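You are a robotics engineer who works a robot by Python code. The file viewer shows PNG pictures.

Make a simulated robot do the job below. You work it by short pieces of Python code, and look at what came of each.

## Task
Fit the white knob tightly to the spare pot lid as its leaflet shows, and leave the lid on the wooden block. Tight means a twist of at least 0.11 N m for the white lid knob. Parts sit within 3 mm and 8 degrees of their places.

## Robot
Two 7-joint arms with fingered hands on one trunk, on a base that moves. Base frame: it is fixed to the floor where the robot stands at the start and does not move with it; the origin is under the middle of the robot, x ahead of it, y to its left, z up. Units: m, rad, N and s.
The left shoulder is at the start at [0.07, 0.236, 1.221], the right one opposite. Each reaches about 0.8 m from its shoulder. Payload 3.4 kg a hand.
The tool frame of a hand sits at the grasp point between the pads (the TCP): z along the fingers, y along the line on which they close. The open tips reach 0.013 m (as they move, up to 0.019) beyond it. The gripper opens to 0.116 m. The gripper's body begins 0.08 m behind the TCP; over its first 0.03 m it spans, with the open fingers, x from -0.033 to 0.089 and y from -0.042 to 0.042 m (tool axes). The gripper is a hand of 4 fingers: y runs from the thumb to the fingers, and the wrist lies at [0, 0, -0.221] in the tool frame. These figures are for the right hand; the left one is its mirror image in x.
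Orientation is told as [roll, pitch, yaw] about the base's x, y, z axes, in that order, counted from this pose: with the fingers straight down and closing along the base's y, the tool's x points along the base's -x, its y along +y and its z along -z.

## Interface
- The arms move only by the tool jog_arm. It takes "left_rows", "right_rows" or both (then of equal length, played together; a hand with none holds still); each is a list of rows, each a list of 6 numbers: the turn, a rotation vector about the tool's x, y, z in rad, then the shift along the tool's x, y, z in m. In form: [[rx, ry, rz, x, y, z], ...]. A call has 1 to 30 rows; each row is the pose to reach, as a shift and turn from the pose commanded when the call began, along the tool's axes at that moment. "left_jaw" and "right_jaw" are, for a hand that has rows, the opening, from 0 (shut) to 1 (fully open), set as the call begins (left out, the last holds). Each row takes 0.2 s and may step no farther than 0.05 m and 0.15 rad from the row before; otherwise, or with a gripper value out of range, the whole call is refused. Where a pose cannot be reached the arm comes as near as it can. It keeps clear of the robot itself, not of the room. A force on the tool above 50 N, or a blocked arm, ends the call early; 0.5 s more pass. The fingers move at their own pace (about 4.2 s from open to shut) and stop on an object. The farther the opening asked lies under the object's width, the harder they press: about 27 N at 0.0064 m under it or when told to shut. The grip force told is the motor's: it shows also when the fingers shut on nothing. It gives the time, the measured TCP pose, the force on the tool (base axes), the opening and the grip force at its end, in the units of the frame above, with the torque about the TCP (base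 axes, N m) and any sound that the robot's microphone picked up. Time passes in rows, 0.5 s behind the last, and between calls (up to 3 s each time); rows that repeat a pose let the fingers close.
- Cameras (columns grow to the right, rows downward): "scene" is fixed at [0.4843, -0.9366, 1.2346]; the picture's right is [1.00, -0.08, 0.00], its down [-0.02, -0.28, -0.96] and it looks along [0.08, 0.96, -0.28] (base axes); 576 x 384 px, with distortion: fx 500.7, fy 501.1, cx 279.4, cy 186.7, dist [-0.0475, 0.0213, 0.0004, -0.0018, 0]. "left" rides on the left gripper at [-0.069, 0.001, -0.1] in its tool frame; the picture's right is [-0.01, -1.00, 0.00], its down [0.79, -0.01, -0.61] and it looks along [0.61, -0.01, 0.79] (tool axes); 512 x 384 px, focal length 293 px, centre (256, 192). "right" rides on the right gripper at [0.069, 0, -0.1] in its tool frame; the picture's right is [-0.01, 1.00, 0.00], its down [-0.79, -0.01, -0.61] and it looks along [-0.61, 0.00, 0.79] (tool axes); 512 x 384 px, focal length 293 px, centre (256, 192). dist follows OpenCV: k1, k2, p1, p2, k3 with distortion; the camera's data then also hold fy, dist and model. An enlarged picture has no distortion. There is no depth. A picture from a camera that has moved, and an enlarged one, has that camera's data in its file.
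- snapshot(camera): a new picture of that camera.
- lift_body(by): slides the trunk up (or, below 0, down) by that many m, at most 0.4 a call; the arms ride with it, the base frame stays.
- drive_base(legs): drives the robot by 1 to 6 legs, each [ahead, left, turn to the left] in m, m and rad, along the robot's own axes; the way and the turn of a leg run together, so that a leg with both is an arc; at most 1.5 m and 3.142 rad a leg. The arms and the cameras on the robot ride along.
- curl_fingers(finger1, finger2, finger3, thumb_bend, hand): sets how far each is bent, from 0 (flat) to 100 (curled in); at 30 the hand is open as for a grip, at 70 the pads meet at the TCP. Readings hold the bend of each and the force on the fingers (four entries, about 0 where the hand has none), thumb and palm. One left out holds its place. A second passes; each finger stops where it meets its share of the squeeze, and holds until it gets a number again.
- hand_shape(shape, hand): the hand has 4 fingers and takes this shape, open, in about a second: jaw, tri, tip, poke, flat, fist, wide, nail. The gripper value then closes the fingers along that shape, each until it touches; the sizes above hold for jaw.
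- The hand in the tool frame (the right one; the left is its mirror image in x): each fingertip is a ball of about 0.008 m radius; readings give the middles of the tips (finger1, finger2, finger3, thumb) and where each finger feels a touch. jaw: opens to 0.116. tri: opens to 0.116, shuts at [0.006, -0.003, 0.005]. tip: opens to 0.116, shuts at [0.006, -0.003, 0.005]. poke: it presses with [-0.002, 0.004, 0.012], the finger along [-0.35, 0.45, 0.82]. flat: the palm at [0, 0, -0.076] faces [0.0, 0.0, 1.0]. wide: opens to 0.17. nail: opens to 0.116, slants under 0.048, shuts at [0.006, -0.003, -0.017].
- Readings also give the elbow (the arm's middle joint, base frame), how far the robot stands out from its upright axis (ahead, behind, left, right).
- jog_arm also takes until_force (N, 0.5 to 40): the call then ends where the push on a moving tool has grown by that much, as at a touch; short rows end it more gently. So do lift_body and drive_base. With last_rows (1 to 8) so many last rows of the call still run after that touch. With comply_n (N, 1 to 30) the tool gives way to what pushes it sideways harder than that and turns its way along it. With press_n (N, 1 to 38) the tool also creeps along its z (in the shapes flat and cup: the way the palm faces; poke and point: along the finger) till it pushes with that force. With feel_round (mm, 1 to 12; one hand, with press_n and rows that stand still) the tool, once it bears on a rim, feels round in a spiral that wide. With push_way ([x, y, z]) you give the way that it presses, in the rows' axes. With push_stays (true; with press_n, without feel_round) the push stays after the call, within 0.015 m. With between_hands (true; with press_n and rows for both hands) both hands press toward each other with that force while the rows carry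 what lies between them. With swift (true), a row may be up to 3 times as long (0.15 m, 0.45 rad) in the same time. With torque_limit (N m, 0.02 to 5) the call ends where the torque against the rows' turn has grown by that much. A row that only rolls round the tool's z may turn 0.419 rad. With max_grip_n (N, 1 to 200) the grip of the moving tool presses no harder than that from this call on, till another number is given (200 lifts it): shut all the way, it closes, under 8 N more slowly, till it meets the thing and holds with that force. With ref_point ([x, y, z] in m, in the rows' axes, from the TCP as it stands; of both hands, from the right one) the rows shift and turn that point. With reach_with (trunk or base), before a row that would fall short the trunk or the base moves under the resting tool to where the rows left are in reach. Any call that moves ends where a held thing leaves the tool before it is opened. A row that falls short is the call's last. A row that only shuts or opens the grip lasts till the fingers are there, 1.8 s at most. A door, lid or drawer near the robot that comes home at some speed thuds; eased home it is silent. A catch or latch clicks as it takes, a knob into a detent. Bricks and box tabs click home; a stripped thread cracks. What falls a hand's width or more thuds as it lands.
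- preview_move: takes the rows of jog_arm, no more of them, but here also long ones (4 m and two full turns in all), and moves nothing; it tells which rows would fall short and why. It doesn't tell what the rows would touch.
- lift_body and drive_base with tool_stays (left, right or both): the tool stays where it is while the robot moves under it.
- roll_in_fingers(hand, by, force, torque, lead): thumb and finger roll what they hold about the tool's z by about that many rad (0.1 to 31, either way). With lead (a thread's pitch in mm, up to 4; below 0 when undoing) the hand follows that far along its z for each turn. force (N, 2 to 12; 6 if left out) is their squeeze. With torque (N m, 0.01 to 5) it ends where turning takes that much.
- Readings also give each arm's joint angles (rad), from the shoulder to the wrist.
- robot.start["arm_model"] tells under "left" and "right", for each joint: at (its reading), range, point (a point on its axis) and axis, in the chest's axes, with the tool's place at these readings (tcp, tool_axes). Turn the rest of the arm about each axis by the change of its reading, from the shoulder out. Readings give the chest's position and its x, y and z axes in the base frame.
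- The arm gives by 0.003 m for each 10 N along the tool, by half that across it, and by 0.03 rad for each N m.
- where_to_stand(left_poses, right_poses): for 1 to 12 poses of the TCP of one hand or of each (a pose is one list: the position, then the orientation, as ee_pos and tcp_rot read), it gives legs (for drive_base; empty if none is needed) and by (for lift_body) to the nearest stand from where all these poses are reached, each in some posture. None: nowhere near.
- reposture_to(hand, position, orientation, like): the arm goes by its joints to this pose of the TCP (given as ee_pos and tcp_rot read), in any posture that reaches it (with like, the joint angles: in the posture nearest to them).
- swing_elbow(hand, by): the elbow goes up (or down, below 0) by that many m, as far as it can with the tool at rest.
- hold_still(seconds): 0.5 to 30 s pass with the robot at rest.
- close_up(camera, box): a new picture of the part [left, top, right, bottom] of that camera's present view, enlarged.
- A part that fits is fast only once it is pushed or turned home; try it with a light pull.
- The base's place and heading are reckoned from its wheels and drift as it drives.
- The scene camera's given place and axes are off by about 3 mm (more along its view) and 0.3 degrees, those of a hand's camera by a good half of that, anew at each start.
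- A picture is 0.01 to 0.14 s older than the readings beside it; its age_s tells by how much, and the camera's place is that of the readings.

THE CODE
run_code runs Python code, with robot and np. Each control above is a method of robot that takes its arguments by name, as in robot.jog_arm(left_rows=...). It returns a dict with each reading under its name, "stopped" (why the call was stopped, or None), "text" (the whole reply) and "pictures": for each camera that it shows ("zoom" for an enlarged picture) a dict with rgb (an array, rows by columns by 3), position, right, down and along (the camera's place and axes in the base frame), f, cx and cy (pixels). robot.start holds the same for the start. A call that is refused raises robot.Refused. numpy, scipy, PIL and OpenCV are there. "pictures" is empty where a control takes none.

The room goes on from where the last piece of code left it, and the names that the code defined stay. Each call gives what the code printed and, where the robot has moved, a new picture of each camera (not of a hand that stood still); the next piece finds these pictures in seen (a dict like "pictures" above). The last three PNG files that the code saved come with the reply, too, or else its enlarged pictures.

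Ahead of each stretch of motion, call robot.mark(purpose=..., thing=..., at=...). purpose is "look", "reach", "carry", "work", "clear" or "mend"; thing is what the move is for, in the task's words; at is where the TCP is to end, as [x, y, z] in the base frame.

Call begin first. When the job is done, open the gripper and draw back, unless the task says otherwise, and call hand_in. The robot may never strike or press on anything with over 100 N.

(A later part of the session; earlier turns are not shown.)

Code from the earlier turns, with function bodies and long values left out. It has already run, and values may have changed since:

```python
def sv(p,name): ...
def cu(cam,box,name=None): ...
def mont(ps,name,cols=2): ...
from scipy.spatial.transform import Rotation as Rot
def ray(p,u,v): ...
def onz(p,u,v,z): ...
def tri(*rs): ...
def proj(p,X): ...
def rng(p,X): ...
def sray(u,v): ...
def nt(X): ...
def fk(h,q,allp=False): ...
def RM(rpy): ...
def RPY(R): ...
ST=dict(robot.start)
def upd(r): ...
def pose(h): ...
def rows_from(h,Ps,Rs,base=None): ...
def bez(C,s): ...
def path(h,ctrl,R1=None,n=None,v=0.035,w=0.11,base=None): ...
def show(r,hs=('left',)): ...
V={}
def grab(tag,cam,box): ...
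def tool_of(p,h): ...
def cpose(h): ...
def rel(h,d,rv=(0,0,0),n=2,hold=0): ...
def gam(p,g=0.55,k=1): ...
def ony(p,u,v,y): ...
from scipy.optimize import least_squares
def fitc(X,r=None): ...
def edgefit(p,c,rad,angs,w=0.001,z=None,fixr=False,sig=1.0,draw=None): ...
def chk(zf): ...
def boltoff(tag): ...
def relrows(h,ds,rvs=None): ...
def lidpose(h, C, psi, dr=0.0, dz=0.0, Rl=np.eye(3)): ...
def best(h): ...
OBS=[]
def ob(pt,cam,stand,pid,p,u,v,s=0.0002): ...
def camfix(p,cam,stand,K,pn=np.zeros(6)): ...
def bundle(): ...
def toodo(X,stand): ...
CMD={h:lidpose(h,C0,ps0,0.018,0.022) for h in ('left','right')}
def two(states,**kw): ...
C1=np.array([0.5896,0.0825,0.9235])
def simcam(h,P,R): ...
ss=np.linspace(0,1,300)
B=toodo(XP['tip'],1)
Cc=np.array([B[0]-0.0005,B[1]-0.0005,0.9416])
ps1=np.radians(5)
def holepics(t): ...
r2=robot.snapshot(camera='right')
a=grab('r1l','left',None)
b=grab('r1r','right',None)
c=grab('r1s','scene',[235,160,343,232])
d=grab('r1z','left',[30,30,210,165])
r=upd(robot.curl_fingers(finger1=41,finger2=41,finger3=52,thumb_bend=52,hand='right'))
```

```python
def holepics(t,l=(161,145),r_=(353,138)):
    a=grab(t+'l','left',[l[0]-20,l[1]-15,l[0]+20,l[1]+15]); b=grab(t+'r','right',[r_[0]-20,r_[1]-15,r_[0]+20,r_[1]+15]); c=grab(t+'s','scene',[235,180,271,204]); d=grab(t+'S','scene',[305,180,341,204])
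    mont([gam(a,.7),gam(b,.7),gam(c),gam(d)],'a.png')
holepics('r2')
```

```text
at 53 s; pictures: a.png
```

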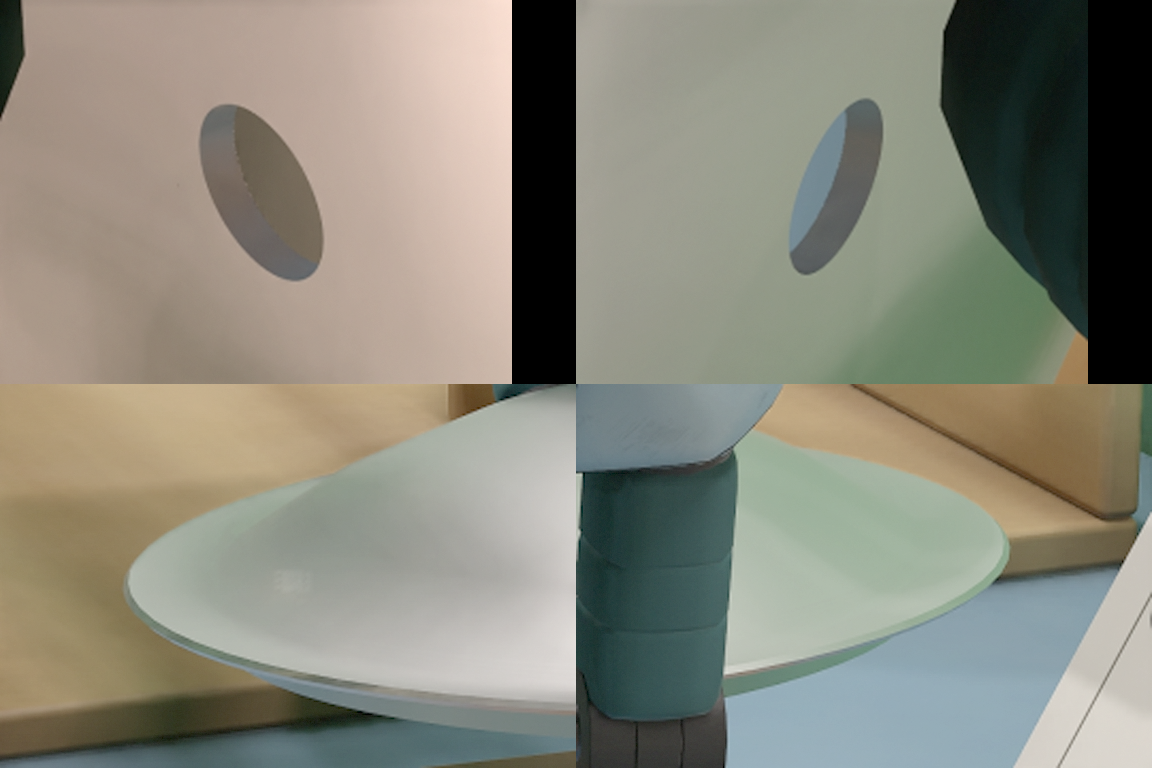

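```python
ob('h9','left',1,'l9',V['r2l'],262,192.5); ob('h9','right',1,'r9',V['r2r'],836.3-576,186.5)
K,PN,XP=bundle(); print('hole-tip mm',(XP['h9']-XP['tip'])*1000,PN['l9'][:3]*1000,PN['r9'][:3]*1000)
sa=camfix(V['r2s'],'scene',0,K); sb=camfix(V['r2S'],'scene',0,K)
da=ray(sa,123.5,587-384)[1]; db=ray(sb,1009.5-576,548-384)[1]; dm=(da+db)/np.linalg.norm(da+db); ang=np.arccos(da@db)/2
sc=camfix(V['l9'],'scene',0,K); da0=ray(sc,68/2,364/2)[1]; db0=ray(sc,1097/2,360/2)[1]; Rl=np.sin(np.arccos(da0@db0)/2)*np.linalg.norm(XP['hole']-[0,0,0.023]-sc['position']); print('R',Rl)
o=sa['position']; c=o+dm*(XP['h9'][1]-0.002-o[1])/dm[1]; print('rim centre',c,'rel tip',(c-XP['tip'])*1000,'dist by size',o+dm*Rl/np.sin(ang))
D=np.linalg.norm(c-o)*np.cos(ang); print('side heights',(o+da*D),(o+db*D))
```

```text
cost 14.380557392288631 dof 39
hole-tip mm [-0.2262  3.412  11.2601] [-0.0175 -0.0018 -0.0183] [0.0175 0.0018 0.0183]
R 0.09638463144748192
rim centre [0.5892 0.0855 0.9271] rel tip [  0.0264   1.412  -14.7757] dist by size [0.5892 0.0847 0.9273]
side heights [0.4928 0.0862 0.9265] [0.684  0.0682 0.9327]
at 53 s; pictures: none, as the robot has not moved
```

```python
robot.mark(purpose='carry',thing='spare pot lid',at=list(map(float,lidpose('left',C1,ps1)[0])))
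Cd=Cc+[0.0003,-0.0033,-0.009]
r=two([(bez([Cc,[Cd[0],Cd[1],Cc[2]-0.003],Cd],s),ps1,-0.0025,0.002) for s in (0.2,0.55,0.85,1)])
holepics('r3')
```

```text
t 54.7 stopped None []
left err mm [-0.1437 -0.2056  0.6204] [-0.0011  0.0007 -0.0017] F [-1.1, 1.1, -1.9] [0.1, 0.0, 0.3, 0.0, 0.7, 0.0] [None, None, None, [-0.0187, -0.0454, -0.0072]]
right err mm [ 1.8258  0.4372 -0.2448] [ 0.0003  0.0021 -0.0028] F [0.0, 0.8, -0.5] [0.0, 0.0, 0.6, 0.1, 0.2, 0.1] [None, None, [-0.0176, -0.0289, -0.0049], None]
at 55 s; pictures: scene, right, left, a.png
```

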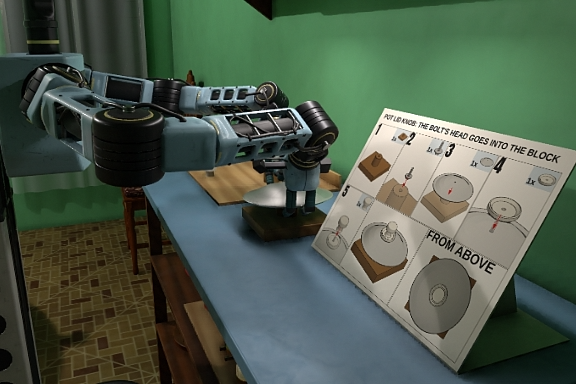

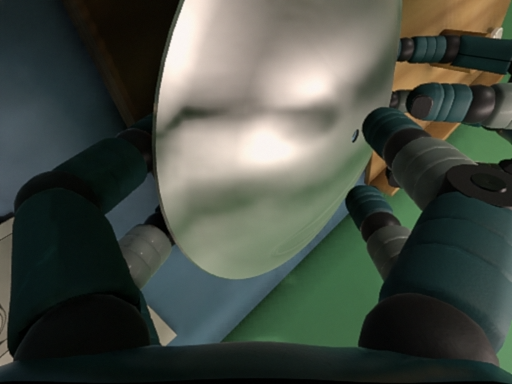

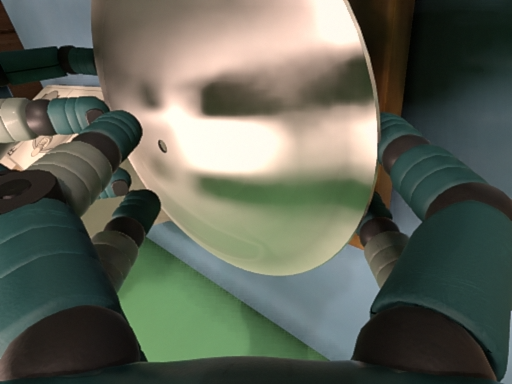

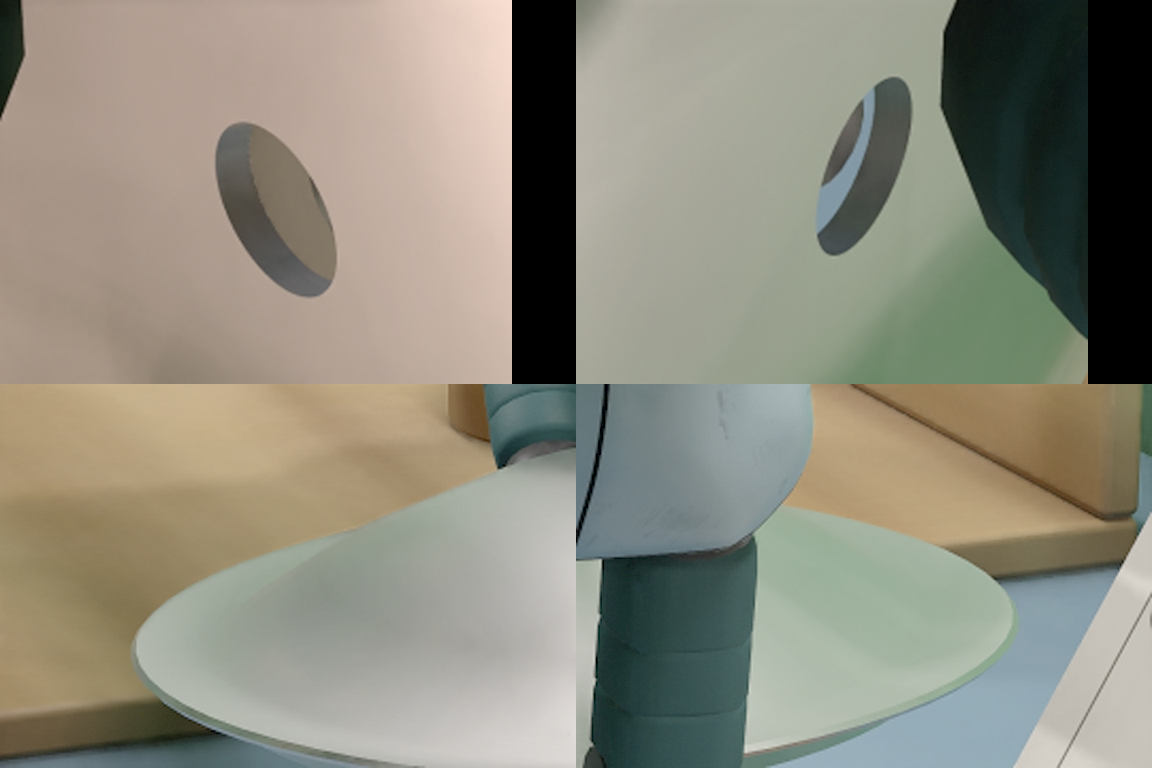

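```python
def tipfit(t,hl,hr,al,ar):
    L_=camfix(V[t+'l'],'left',1,K); R__=camfix(V[t+'r'],'right',1,K)
    H,e=tri(ray(L_,*hl),ray(R__,*hr)); print('by poses: hole-tip',(H-XP['tip'])*1000,e*1000)
    def res(d):
        out=[]
        for p,h,arc in ((L_,hl,al),(R__,hr,ar)):
            sh=proj(p,H)-h
            for uv in arc:
                X=onz(p,*(np.array(uv)+sh),H[2]+d[2]*1e-3); out.append(np.linalg.norm((X-H)[:2]*1e3-d[:2])-2.05)
        return out
    s=least_squares(res,[0,0,-2.5]); print('tip-hole by arcs',s.x,np.round(s.fun,2))
tipfit('r3',(276.5,209.5),(864-576,166),[(311,177),(318,203),(330,223)],[(863-576,100),(861-576,125),(853-576,150),(838-576,175),(823-576,186)])
sa=camfix(V['r3s'],'scene',0,K); sb=camfix(V['r3S'],'scene',0,K)
da=ray(sa,131,655-384)[1]; db=ray(sb,1018-576,618-384)[1]; dm=(da+db); c=o+dm*(XP['tip'][1]-0.002-o[1])/dm[1]; print('rim centre rel tip',(c-XP['tip'])*1000)
```

```text
by poses: hole-tip [ 0.636  -0.7852  2.74  ] [0.0522 0.0522]
tip-hole by arcs [-0.0569  1.2255 -2.175 ] [ 0.04  0.03 -0.1   0.01 -0.06  0.02  0.09 -0.02]
rim centre rel tip [  0.8571  -2.     -23.9973]
at 55 s; pictures: none, as the robot has not moved
```

```python
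Ce=Cd+[-0.0003,0.0008,0]
r=two([(Ce+[0,0,-z],ps1,-0.0025,0.002) for z in (0.0002,0.001,0.002,0.0035,0.005,0.006)]); Ce=Ce-[0,0,0.006]
holepics('r4')
```

```text
t 56.7 stopped None []
left err mm [ 0.8956 -1.1977 -1.036 ] [-0.      0.0023 -0.0016] F [0.3, 0.6, 0.0] [0.0, 0.0, 0.4, 0.0, 0.7, 0.0] [None, None, [0.0187, -0.0441, -0.0081], [-0.0184, -0.0447, -0.0071]]
right err mm [-0.3825  0.8354 -0.9929] [-0.0011  0.005  -0.0034] F [-0.5, -1.9, 0.5] [0.0, 0.0, 0.9, 0.1, 0.1, 0.0] [None, None, [-0.0179, -0.0322, -0.0192], None]
at 57 s; pictures: scene, right, left, a.png
```

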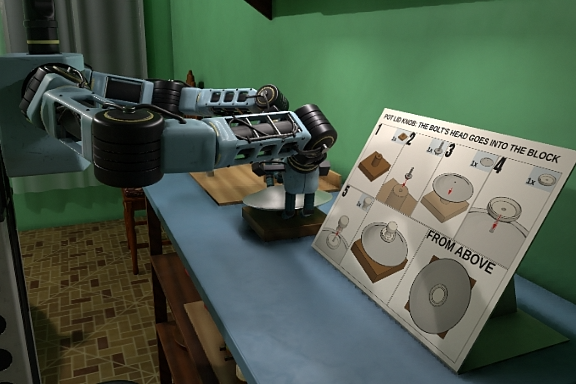

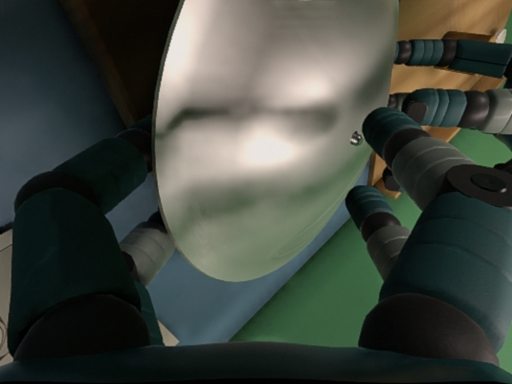

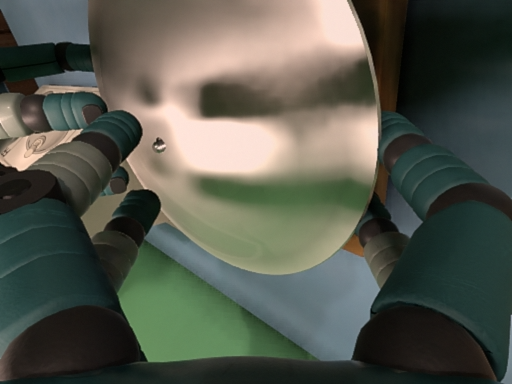

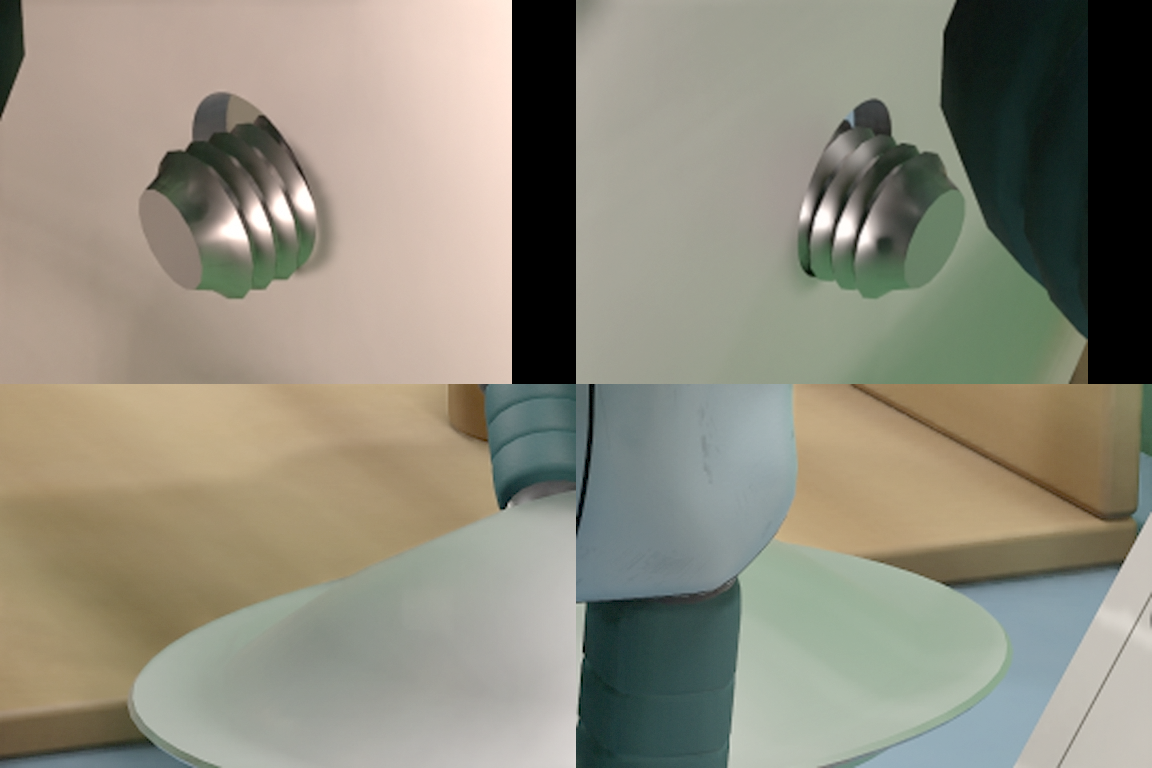

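```python
def two_rel(dl,dr_,**kw):
    rows={}
    for h,ds in (('left',dl),('right',dr_)):
        rows[h]=rows_from(h,[CMD[h][0]+d for d in ds],[CMD[h][1]]*len(ds),CMD[h])
    r=upd(robot.jog_arm(left_rows=rows['left'],right_rows=rows['right'],**kw))
    CMD['left']=(CMD['left'][0]+dl[-1],CMD['left'][1]); CMD['right']=(CMD['right'][0]+dr_[-1],CMD['right'][1])
    print('t',r['time'],'stopped',r['stopped'],[l for l in r['text'].split('\n') if 'sound' in l or 'heard' in l])
    for h in ('left','right'): print(h,r[h+'_ee_pos'],'F',r[h+'_wrist_force'],r[h+'_finger forces'],r[h+'_bend'],r.get(h+'_touch'))
    return r
u=np.arange(1,8)/7; u=3*u**2-2*u**3
r=two_rel([np.array([0.0004,0.0012,-0.0055])*a for a in u],[np.array([0.0004,0.0012,-0.015])*a for a in u])
a=grab('r5l','left',[110,105,210,180]); b=grab('r5r','right',[300,105,400,180]); c=grab('r5s','scene',[235,170,343,242]); mont([gam(a,.7),gam(b,.7),gam(c)],'a.png')
```

```text
t 58.6 stopped None []
left [0.5828, 0.1364, 0.924] F [0.4, -0.3, -1.0] [0.1, 0.0, 0.4, 0.0, 0.4, 0.1] [41.0, 41.0, 40.0, 41.0] [None, None, [0.0175, -0.0444, -0.0081], [-0.0179, -0.0445, -0.0059]]
right [0.5941, 0.0255, 0.9137] F [-0.2, 0.4, -0.7] [0.0, 0.1, 0.2, 0.0, 0.5, 0.0] [41.0, 41.0, 53.0, 52.0] [None, None, None, [0.0176, -0.0337, -0.0173]]
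at 59 s; pictures: scene, right, left, a.png
```

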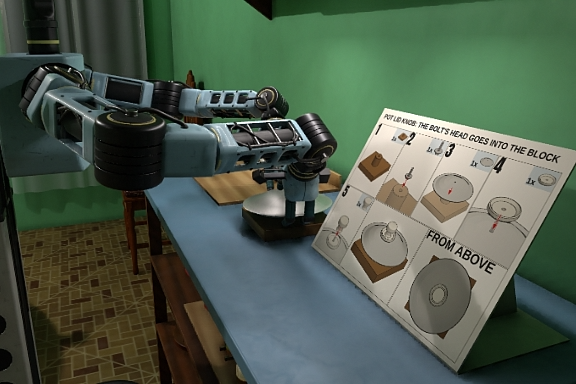

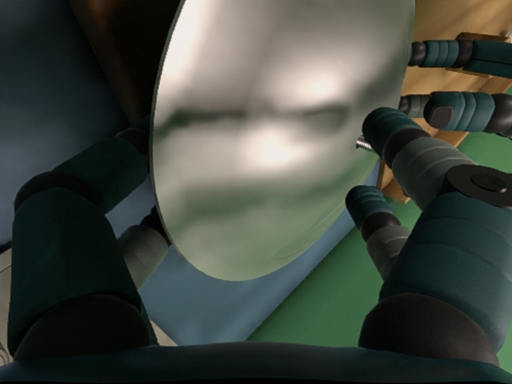

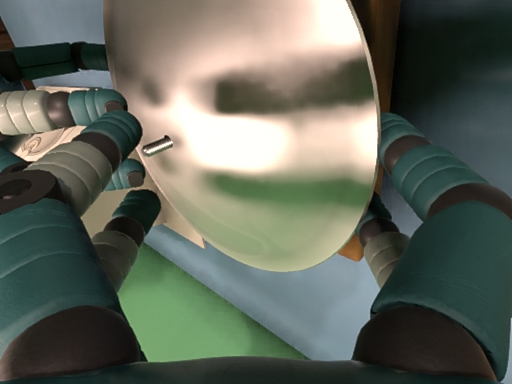

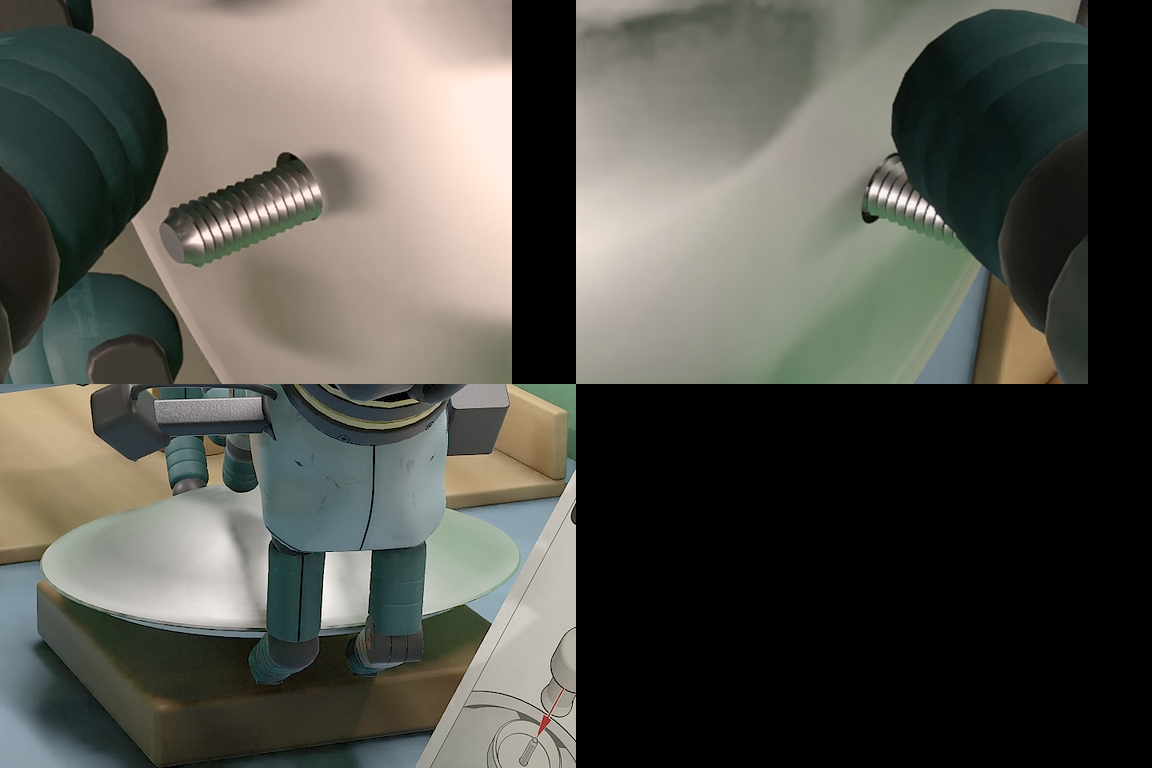

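```python
g=np.array([-np.sin(ps1),np.cos(ps1),0])
robot.mark(purpose='clear',thing='spare pot lid',at=list(map(float,CMD['left'][0]+0.02*g)))
u=np.arange(1,11)/10; s=3*u**2-2*u**3
r=two_rel([g*0.020*a for a in s],[-g*0.018*a+np.array([0,0,0.002*a]) for a in s],right_jaw=0.735)
a=grab('r6l','left',[130,95,230,170]); b=grab('r6r','right',[290,95,390,170]); c=grab('r6s','scene',[235,170,343,242]); mont([gam(a,.7),gam(b,.7),gam(c)],'a.png')
```

```text
t 61.9 stopped None []
left [0.5816, 0.1566, 0.9236] F [-0.5, 0.3, 0.5] [0.1, 0.0, 0.1, 0.0, 0.1, 0.0] [41.0, 41.0, 41.0, 41.0] None
right [0.5961, 0.0077, 0.9179] F [-0.4, 0.5, -0.3] [0.0, 0.1, 0.0, 0.0, 0.1, 0.1] [41.0, 41.0, 41.0, 41.0] None
at 62 s; pictures: scene, right, left, a.png
```

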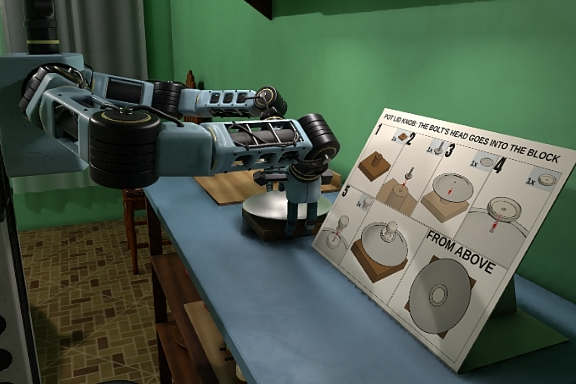

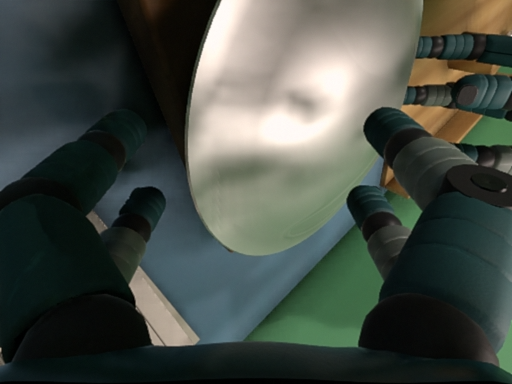

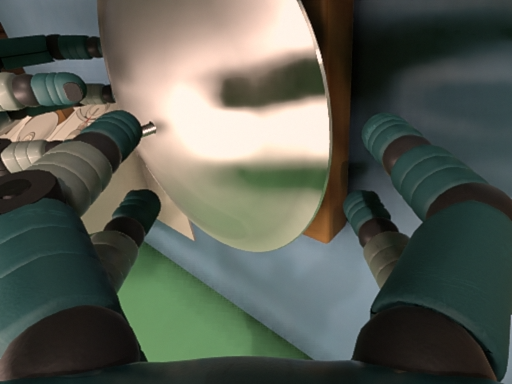

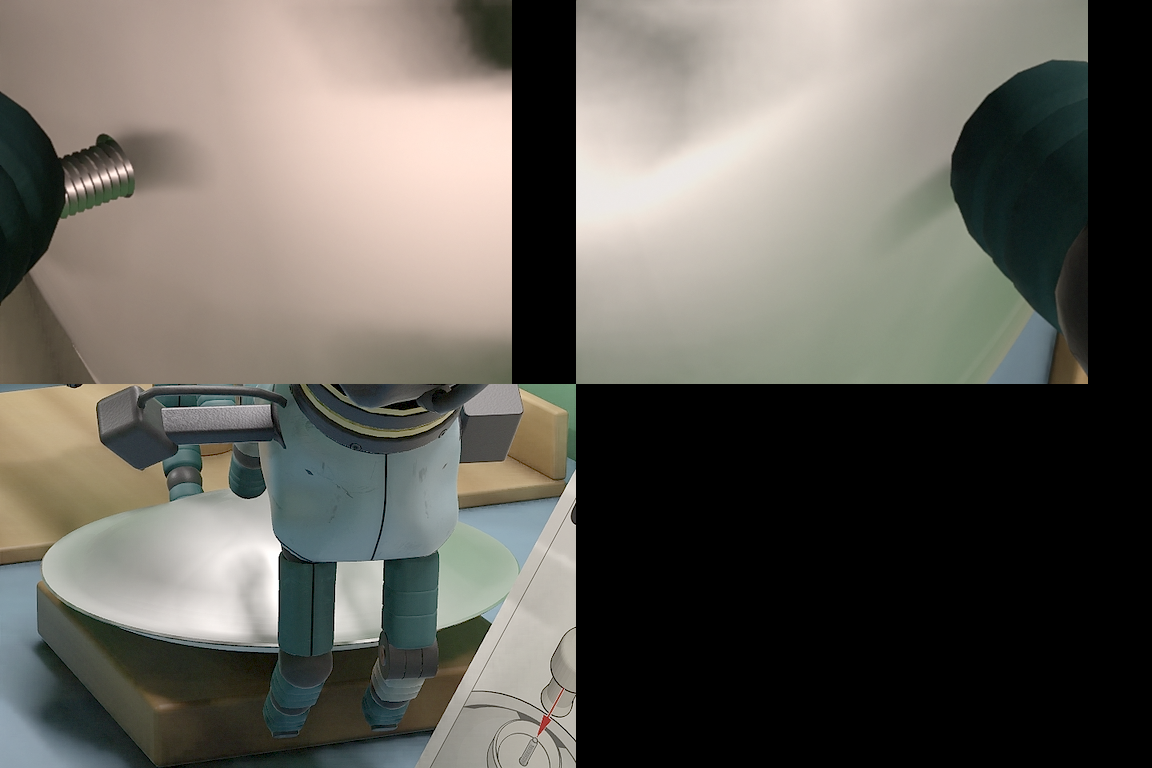

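```python
robot.mark(purpose='reach',thing='collar under the knob',at=[0.586,0.607,0.878])
bl=CMD['left']; br=CMD['right']
def path2(h,ctrl,R1,n,base,delay=0.2):
    p0,R0_=base; C=[p0]+list(ctrl); P=np.array([bez(C,s) for s in ss]); L=np.r_[0,np.cumsum(np.linalg.norm(np.diff(P,axis=0),axis=1))]
    rv=Rot.from_matrix(R0_.T@R1).as_rotvec(); u=np.arange(1,n+1)/n; s=3*u**2-2*u**3; w=np.clip((u-delay)/(1-delay),0,1); w=3*w**2-2*w**3
    Ps=[bez(C,np.interp(a*L[-1],L,ss)) for a in s]; Rs=[R0_@Rot.from_rotvec(rv*a).as_matrix() for a in w]
    return rows_from(h,Ps,Rs,base),Ps,Rs
TL=(np.array([0.545,0.585,0.985]),RM([0,0,np.radians(197)])); TR=(np.array([0.445,0.17,0.985]),RM([0,-0.44,1.05]))
rl_,Pl,Rl_=path2('left',[bl[0]+[0,0.012,0.11],[0.56,0.35,1.01],TL[0]],TL[1],22,bl)
rr_,Pr,Rr_=path2('right',[br[0]+[-0.01,-0.003,0.11],[0.47,0.03,1.02],TR[0]],TR[1],22,br,0.3)
for i in range(0,22,2):
    o_=[]
    for P,R in ((Pl[i],Rl_[i]),(Pr[i],Rr_[i])):
        T=np.array([P+R@[x,y,0.005] for x in (-.019,.019) for y in (-.05,.05)]); k=np.argmin(T[:,2]); o_+= [np.linalg.norm(T[k,:2]-B[:2]),T[k,2],np.linalg.norm(T-B,axis=1).min()]
    print(i,np.round(o_,3),round(np.linalg.norm(Pl[i]-Pr[i]),3))
pv=robot.preview_move(left_rows=rl_,right_rows=rr_)['text']; print(pv)
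```

```text
0 [0.111 0.89  0.042 0.112 0.881 0.041] 0.152
2 [0.116 0.91  0.056 0.111 0.894 0.044] 0.158
4 [0.138 0.94  0.092 0.109 0.917 0.055] 0.18
6 [0.186 0.962 0.137 0.112 0.943 0.074] 0.22
8 [0.247 0.973 0.186 0.112 0.963 0.095] 0.267
10 [0.313 0.977 0.239 0.113 0.972 0.089] 0.31
12 [0.38  0.978 0.294 0.111 0.973 0.085] 0.348
14 [0.442 0.979 0.347 0.109 0.972 0.089] 0.378
16 [0.494 0.979 0.394 0.11  0.972 0.101] 0.401
18 [0.533 0.98  0.43  0.114 0.972 0.117] 0.417
20 [0.554 0.98  0.45  0.118 0.972 0.122] 0.426
every row is in reach
left fingertips at the last pose, as now bent (base frame): [[0.541, 0.53, 0.98], [0.577, 0.542, 0.981], [0.548, 0.639, 0.98], [0.512, 0.628, 0.98]]
right fingertips at the last pose, as now bent (base frame): [[0.394, 0.182, 0.972], [0.411, 0.212, 0.988], [0.498, 0.162, 0.988], [0.482, 0.132, 0.972]]
at 62 s; pictures: scene
```

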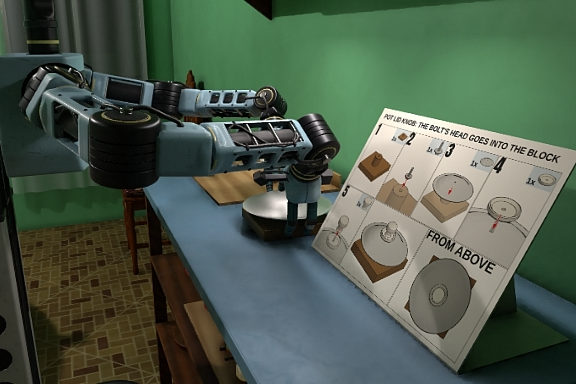

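```python
r=upd(robot.jog_arm(left_rows=rl_,right_rows=rr_,left_jaw=0.6)); show(r,('left','right'))
CMD['left']=TL; CMD['right']=TR
def zoomat(tag,cam,X,w=40):
    full=robot.snapshot(camera=cam)['pictures'][cam]; u,v=proj(full,X); h=int(w*(0.75 if cam!='scene' else 2/3)); W=512 if cam!='scene' else 576
    l=int(np.clip(u-w/2,0,W-w)); t=int(np.clip(v-h/2,0,384-h)); return grab(tag,cam,[l,t,l+w,t+h])
col=toodo(XP['col'],1)
mont([gam(zoomat('t1','scene',col,32),.7),gam(zoomat('t2','scene',B-[0,0,0.015],36),.7),gam(zoomat('t3','left',col,128),.8),gam(zoomat('t4','scene',B-[0,0,0.03],108),.7)],'a.png')
```

```text
t 67.7 stopped None
   left_ee_pos: [0.5452, 0.5837, 0.9849]
   left_tcp_rot: [0.0, -0.001, -2.842]
   left_wrist_force: [0.5, 0.9, -0.3]
   left_moment: [0.0, 0.02, 0.02]
   left_finger_gap: 0.0691
   left_grasp_force: 0.1
   left_shape: tip
   left_bend: [46.0, 46.0, 46.0, 46.0]
   left_finger forces: [0.0, 0.0, 0.1, 0.1, 0.1, 0.0]
   left_fingertips: [[-0.0194, 0.0431, 0.0051], [0.0198, 0.0422, 0.0041], [0.0185, -0.043, 0.0052], [-0.0177, -0.0429, 0.0048]]
   left_joint angles: [1.653, 0.506, -1.477, 0.888, -1.6, 1.721, 1.95]
   left_elbow: [0.2416, 0.5786, 1.1645]
   right_ee_pos: [0.4461, 0.1714, 0.9843]
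   right_tcp_rot: [0.001, -0.435, 1.047]
   right_wrist_force: [-0.2, 0.1, 0.5]
   right_moment: [0.01, 0.01, -0.02]
   right_finger_gap: 0.0856
   right_grasp_force: 0.1
   right_shape: jaw
   right_bend: [41.0, 41.0, 41.0, 41.0]
   right_finger forces: [0.0, 0.0, 0.0, 0.1, 0.0, 0.0]
   right_fingertips: [[0.0189, 0.0499, 0.0048], [-0.0191, 0.0499, 0.005], [-0.0194, -0.0509, 0.0044], [0.0194, -0.051, 0.0057]]
   right_joint angles: [1.285, 0.988, -1.103, 2.395, 1.374, -1.48, -0.96]
   right_elbow: [0.3992, -0.2031, 1.1004]
   left joints allow a turn about the tool's z of: [4.887, -1.047]
   right joints allow a turn about the tool's z of: [4.189, -1.92]
   robot x, y, heading: [0.0385, 0.151, 0.304]
   chest position: [0.0399, 0.1543, 1.1409]
at 68 s; pictures: scene, right, left, a.png
```

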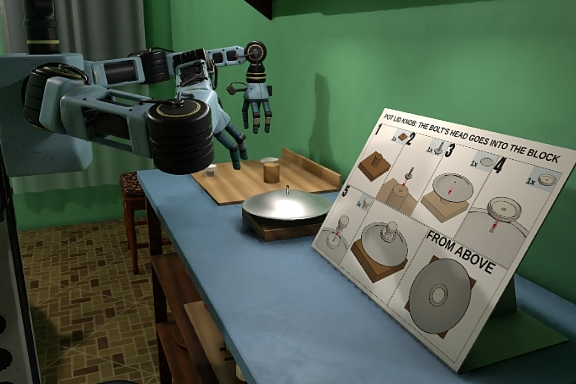

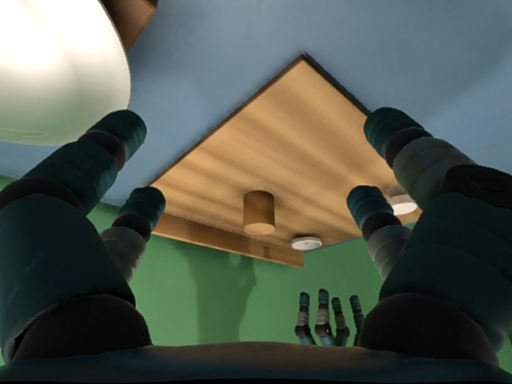

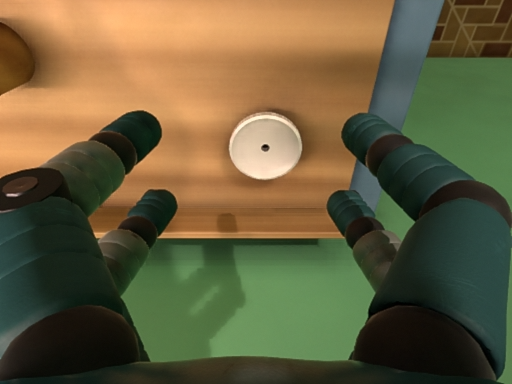

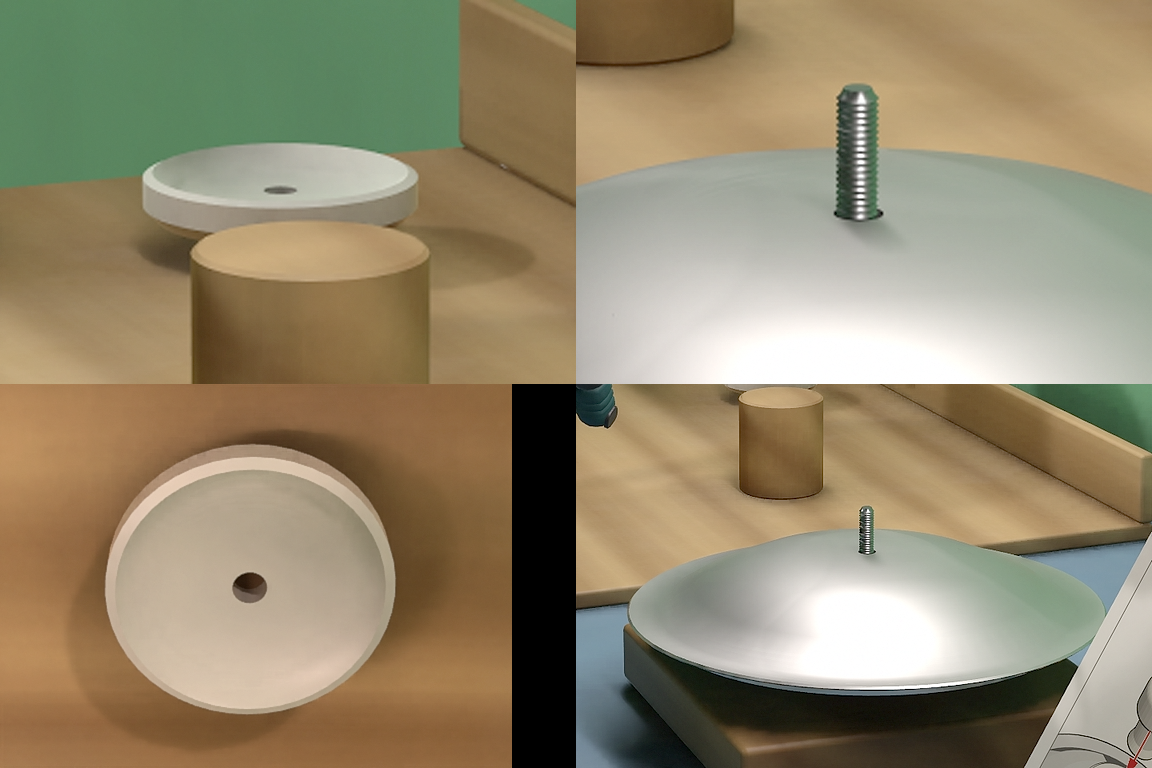

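```python
a=zoomat('t5','right',col,48); b=zoomat('t6','scene',[0.405,0.485,0.873],30); mont([gam(a,.55),gam(b,.7)],'a.png')
ob('col','left',1,'l10',V['t3'],249.7,588-384); ob('col','scene',0,None,V['t1'],280,190.3)
K,PN,XP=bundle(); print(XP['col'],toodo(XP['col'],1))
s=camfix(V['t1'],'scene',0,K); y=XP['col'][1]
print('band top',ony(s,142,178,y),'band bottom',ony(s,143,204,y),ony(s,418,203,y),'lip',ony(s,280,170,y),'tray?',onz(s,280,250,0.857))
s=camfix(V['t2'],'scene',0,K); print('tip',ony(s,858.5-576,88,XP['tip'][1]),'lid top',ony(s,859-576,214,XP['tip'][1]))
```

```text
cost 16.414837700912752 dof 43
[0.5863 0.6075 0.8736] [0.5867 0.6065 0.8736]
band top [0.5572 0.6075 0.8767] band bottom [0.5573 0.6075 0.8712] [0.6153 0.6075 0.8702] lip [0.5862 0.6075 0.8779] tray? [0.5871 0.6226 0.857 ]
tip [0.5898 0.0841 0.9415] lid top [0.5899 0.0841 0.9229]
at 68 s; pictures: a.png
```

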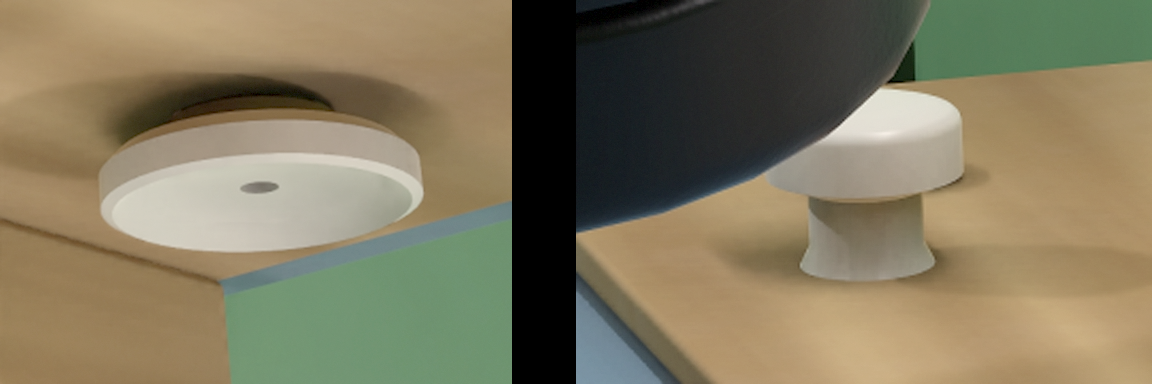

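```python
r=upd(robot.drive_base(legs=[[-0.035,0.0,-0.16],[-0.021,-0.008,-0.45]],tool_stays='left')); show(r,('left','right'))
print(nt(np.r_[r['robot x, y, heading'][:2],0]))
```

```text
t 73.4 stopped None
   left_ee_pos: [0.5462, 0.5864, 0.9833]
   left_tcp_rot: [0.002, 0.0, -2.845]
   left_wrist_force: [0.0, -0.2, 0.3]
   left_moment: [-0.03, 0.03, 0.02]
   left_finger_gap: 0.0691
   left_grasp_force: 0.1
   left_shape: tip
   left_bend: [46.0, 46.0, 46.0, 46.0]
   left_finger forces: [0.1, 0.0, 0.0, 0.0, 0.1, 0.0]
   left_fingertips: [[-0.0194, 0.0431, 0.0051], [0.0198, 0.0422, 0.0041], [0.0185, -0.043, 0.0052], [-0.0177, -0.0429, 0.0048]]
   left_joint angles: [1.616, 1.51, -1.405, 1.316, -1.62, 1.772, 1.974]
   left_elbow: [0.2418, 0.5886, 1.1481]
   right_ee_pos: [0.3297, -0.0789, 0.9852]
   right_tcp_rot: [0.0, -0.436, 0.441]
   right_wrist_force: [-0.1, -0.4, -0.1]
   right_moment: [0.01, -0.01, 0.02]
   right_finger_gap: 0.0856
   right_grasp_force: 0.1
   right_shape: jaw
   right_bend: [41.0, 41.0, 41.0, 41.0]
   right_finger forces: [0.0, 0.0, 0.1, 0.0, 0.0, 0.0]
   right_fingertips: [[0.0189, 0.0499, 0.0048], [-0.0191, 0.0499, 0.005], [-0.0194, -0.0509, 0.0044], [0.0194, -0.051, 0.0057]]
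   right_joint angles: [1.285, 0.986, -1.105, 2.389, 1.374, -1.48, -0.963]
   right_elbow: [0.0763, -0.3626, 1.1038]
   robot x, y, heading: [-0.0204, 0.138, -0.304]
   chest position: [-0.0153, 0.1404, 1.1407]
[0.0216 0.1378 0.    ]
at 73 s; pictures: scene, right
```

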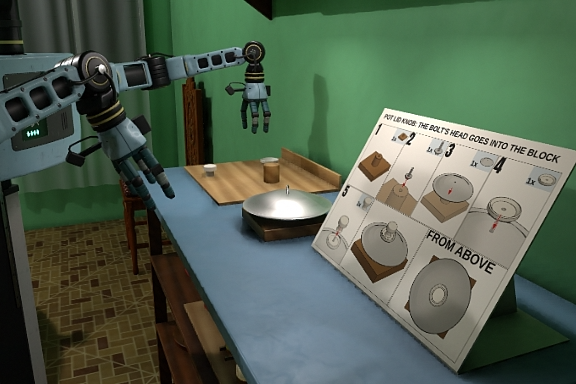

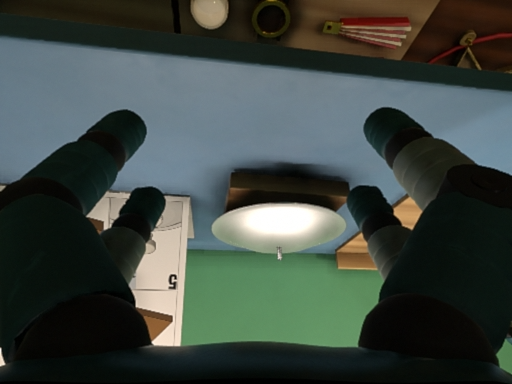

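```python
a=zoomat('u1','left',col,48); b=zoomat('u2','right',B-[0,0,0.008],40); mont([gam(a,.8),gam(b,.9)],'a.png')
```

```text
at 73 s; pictures: a.png
```

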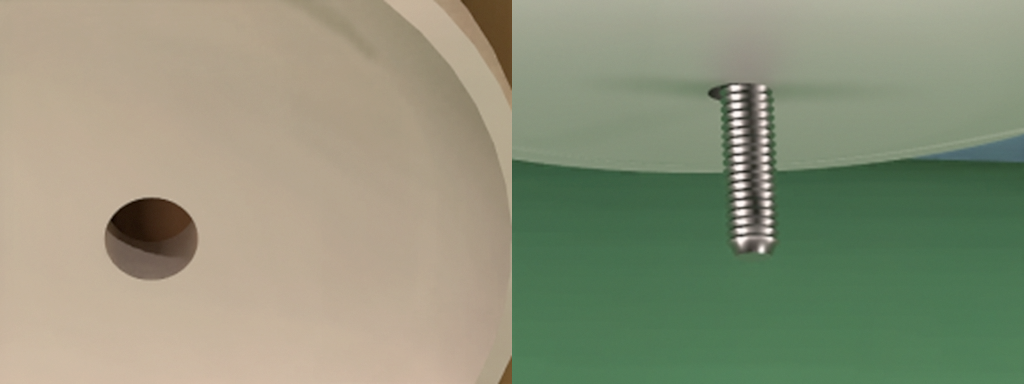

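```python
ob('col','left',2,'l11',V['u1'],151.5,238.7); ob('tip','right',2,'r11',V['u2'],753.5-512,256,4e-4)
import inspect
def bundle():
    pts=sorted({o[0] for o in OBS}); pids=sorted({o[3] for o in OBS if o[3]})
    X0=np.concatenate([tri(*[ray(o[4],o[5],o[6]) for o in OBS if o[0]==n])[0] for n in pts])
    mu=np.r_[0.0016,-0.0002,0,0,0,0, 0.0008,0.0009,0,0,0,0, np.zeros(6),np.zeros(6),np.zeros(6*len(pids))]
    sg=np.r_[[5e-4,5e-4,1e-3,.002,.002,.002]*2,.002,.002,.004,.004,.004,.004,.004,.004,.008,.01,.01,.02,np.tile([4.5e-4]*3+[8e-4]*3,len(pids))]
    n0=len(mu)
    def unpack(x):
        y=mu+sg*x[:n0]; return dict(left=y[:6],right=y[6:12],scene=y[12:18],od1=y[18:21],od2=y[21:24]),{k:y[24+6*i:30+6*i] for i,k in enumerate(pids)},{k:X0[3*i:3*i+3]+x[n0+3*i:n0+3*i+3]*1e-3 for i,k in enumerate(pts)}
    def res(x):
        K,PN,X=unpack(x); out=[x[:n0]]
        for pt,cam,stand,pid,p,u,v,s in OBS:
            q=camfix(p,cam,stand,K,PN.get(pid,np.zeros(6))); out.append((proj(q,X[pt])-[u,v])*rng(q,X[pt])/q['f']/s)
        return np.concatenate(out)
    s=least_squares(res,np.zeros(n0+len(X0))); print('cost',2*s.cost,'dof',2*len(OBS)-len(X0)); return unpack(s.x)
K,PN,XP=bundle(); print(K['od2']*1000)
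col=toodo(XP['col'],2); B=toodo(XP['tip'],2); kn=toodo(np.array([0.4055,0.485,0.889]),2); print(col,B,kn)
Rc_=RM([0,0,np.radians(197)]); Rb_=RM([0,0,np.radians(176)])
print(robot.preview_move(left_rows=rows_from('left',[col+[0,0,0.03],col+[0,0,0.005],col+[0,0,0.08],B+[0,0,0.05],B-[0,0,0.008]],[Rc_]*3+[Rb_]*2))['text'])
```

```text
cost 17.235793904978348 dof 47
[-0.5621  0.5866  8.4762]
[0.5906 0.602  0.8736] [0.5892 0.079  0.9419] [0.4089 0.4813 0.889 ]
every row is in reach
left fingertips at the last pose, as now bent (base frame): [[0.566, 0.036, 0.93], [0.604, 0.034, 0.931], [0.61, 0.119, 0.93], [0.573, 0.122, 0.93]]
at 73 s; pictures: scene
```

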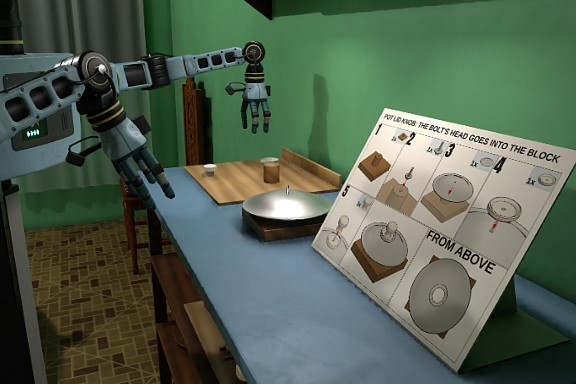

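```python
def go(ctrl,R1=None,n=None,h='left',**kw):
    R1=CMD[h][1] if R1 is None else R1
    rows=path(h,ctrl,R1,n=n,base=CMD[h]); r=upd(robot.jog_arm(**{h+'_rows':rows},**kw)); CMD[h]=(np.array(ctrl[-1],float),R1)
    b0=best(h); print('t',r['time'],'stopped',r['stopped'],[l for l in r['text'].split('\n') if 'sound' in l or 'heard' in l or 'allow' in l and l.startswith(h)])
    print('err mm',(b0[0]-CMD[h][0])*1000,Rot.from_matrix(b0[1]@R1.T).as_rotvec(),'F',r[h+'_wrist_force'],r[h+'_finger forces'],r[h+'_finger_gap'],r.get(h+'_touch')); return r
CMD['left']=best('left')
tg=np.array([col[0],col[1],0.8788]); robot.mark(purpose='reach',thing='collar under the knob',at=list(map(float,tg)))
r=go([tg+[0,0,0.08],tg],Rc_,n=10,left_jaw=0.53)
a=grab('v1','left',[156,120,356,270]); b=zoomat('v2','scene',XP['col']+[0,0,0.01],42); c=grab('v3','left',[232,155,272,185]); mont([gam(a,.8),gam(b,.7),c],'a.png')
```

```text
t 76.5 stopped None ["left joints allow a turn about the tool's z of: [4.712, -1.047]"]
err mm [-0.7451 -0.2174  0.7437] [-0.0021 -0.0006 -0.0003] F [0.5, -0.4, -0.3] [0.0, 0.1, 0.1, 0.1, 0.0, 0.1] 0.0614 None
at 76 s; pictures: scene, left, a.png
```

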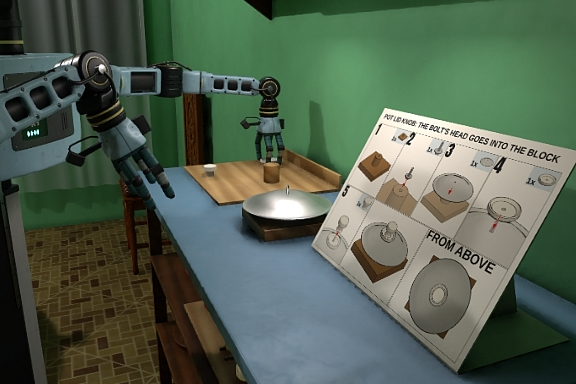

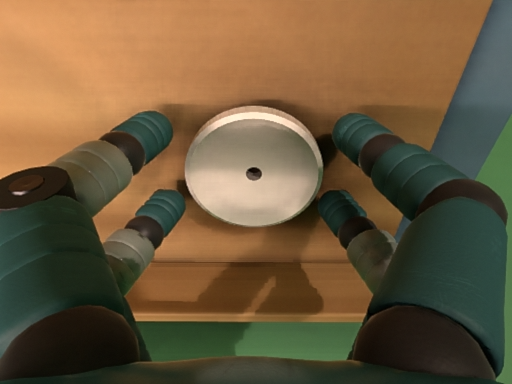

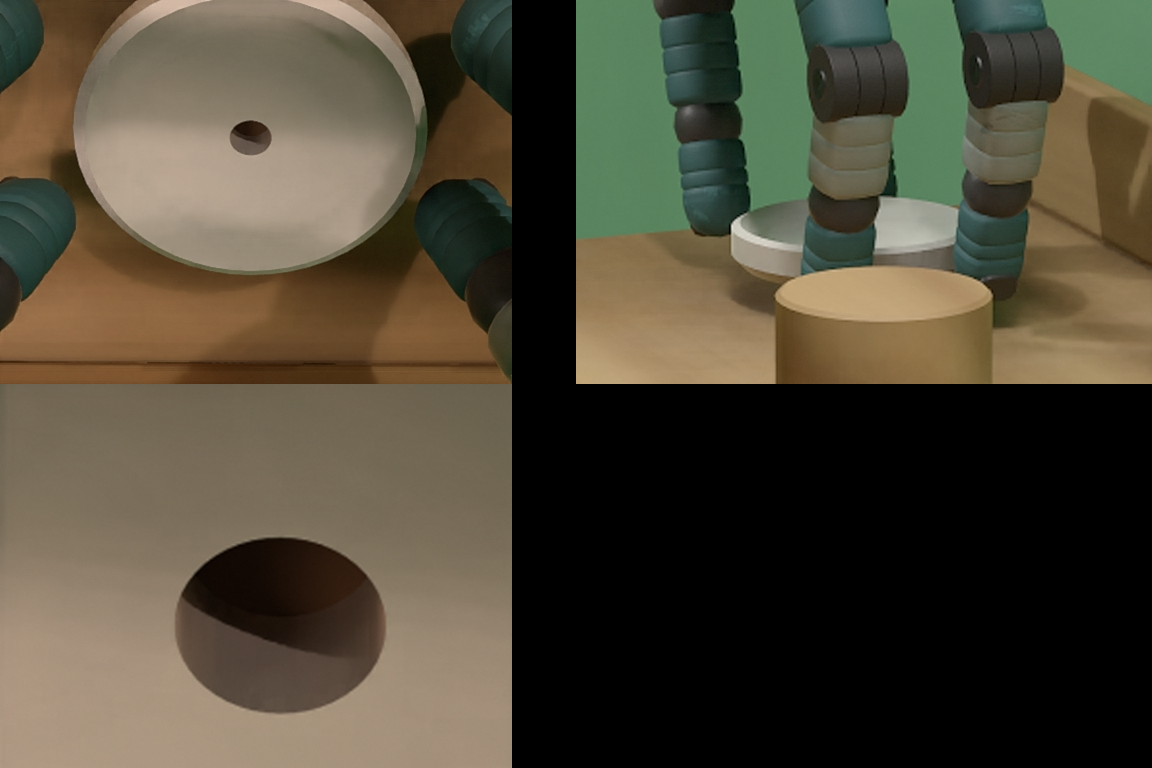

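```python
ob('col','left',2,'l12',V['v3'],280.5,625-384)
q=camfix(V['v3'],'left',0,K); X=onz(q,280.5,625-384,0.8736); b0=best('left'); print('hole in tool',b0[1].T@(X-b0[0]))
r=go([CMD['left'][0]+[0.0004,0.0005,-0.0005]],n=4,left_jaw=0.0,max_grip_n=9); print(r['left_fingertips'],r['left_grasp_force'])
a=grab('v4','left',[156,90,356,240]); b=zoomat('v5','scene',XP['col']+[0,0,0.01],42); c=grab('v6','left',[232,155,272,185]); mont([gam(a,.8),gam(b,.7),c],'a.png')
```

```text
hole in tool [ 0.0013 -0.0004  0.0059]
t 78.4 stopped None ["left joints allow a turn about the tool's z of: [4.712, -1.047]"]
err mm [-1.0388 -1.0235  1.0795] [-0.0024 -0.0012 -0.0001] F [-0.2, 0.0, -0.3] [8.1, 8.4, 7.9, 0.0, 7.7, 0.0] 0.0414 [[-0.0161, 0.0224, 0.0042], [0.0147, 0.0254, 0.004], [0.0157, -0.0244, 0.0042], [-0.0164, -0.023, 0.0047]]
[[-0.0186, 0.0285, 0.004], [0.0198, 0.0288, 0.0045], [0.0193, -0.0288, 0.004], [-0.0193, -0.0272, 0.0042]] 9.2
at 78 s; pictures: scene, left, a.png
```

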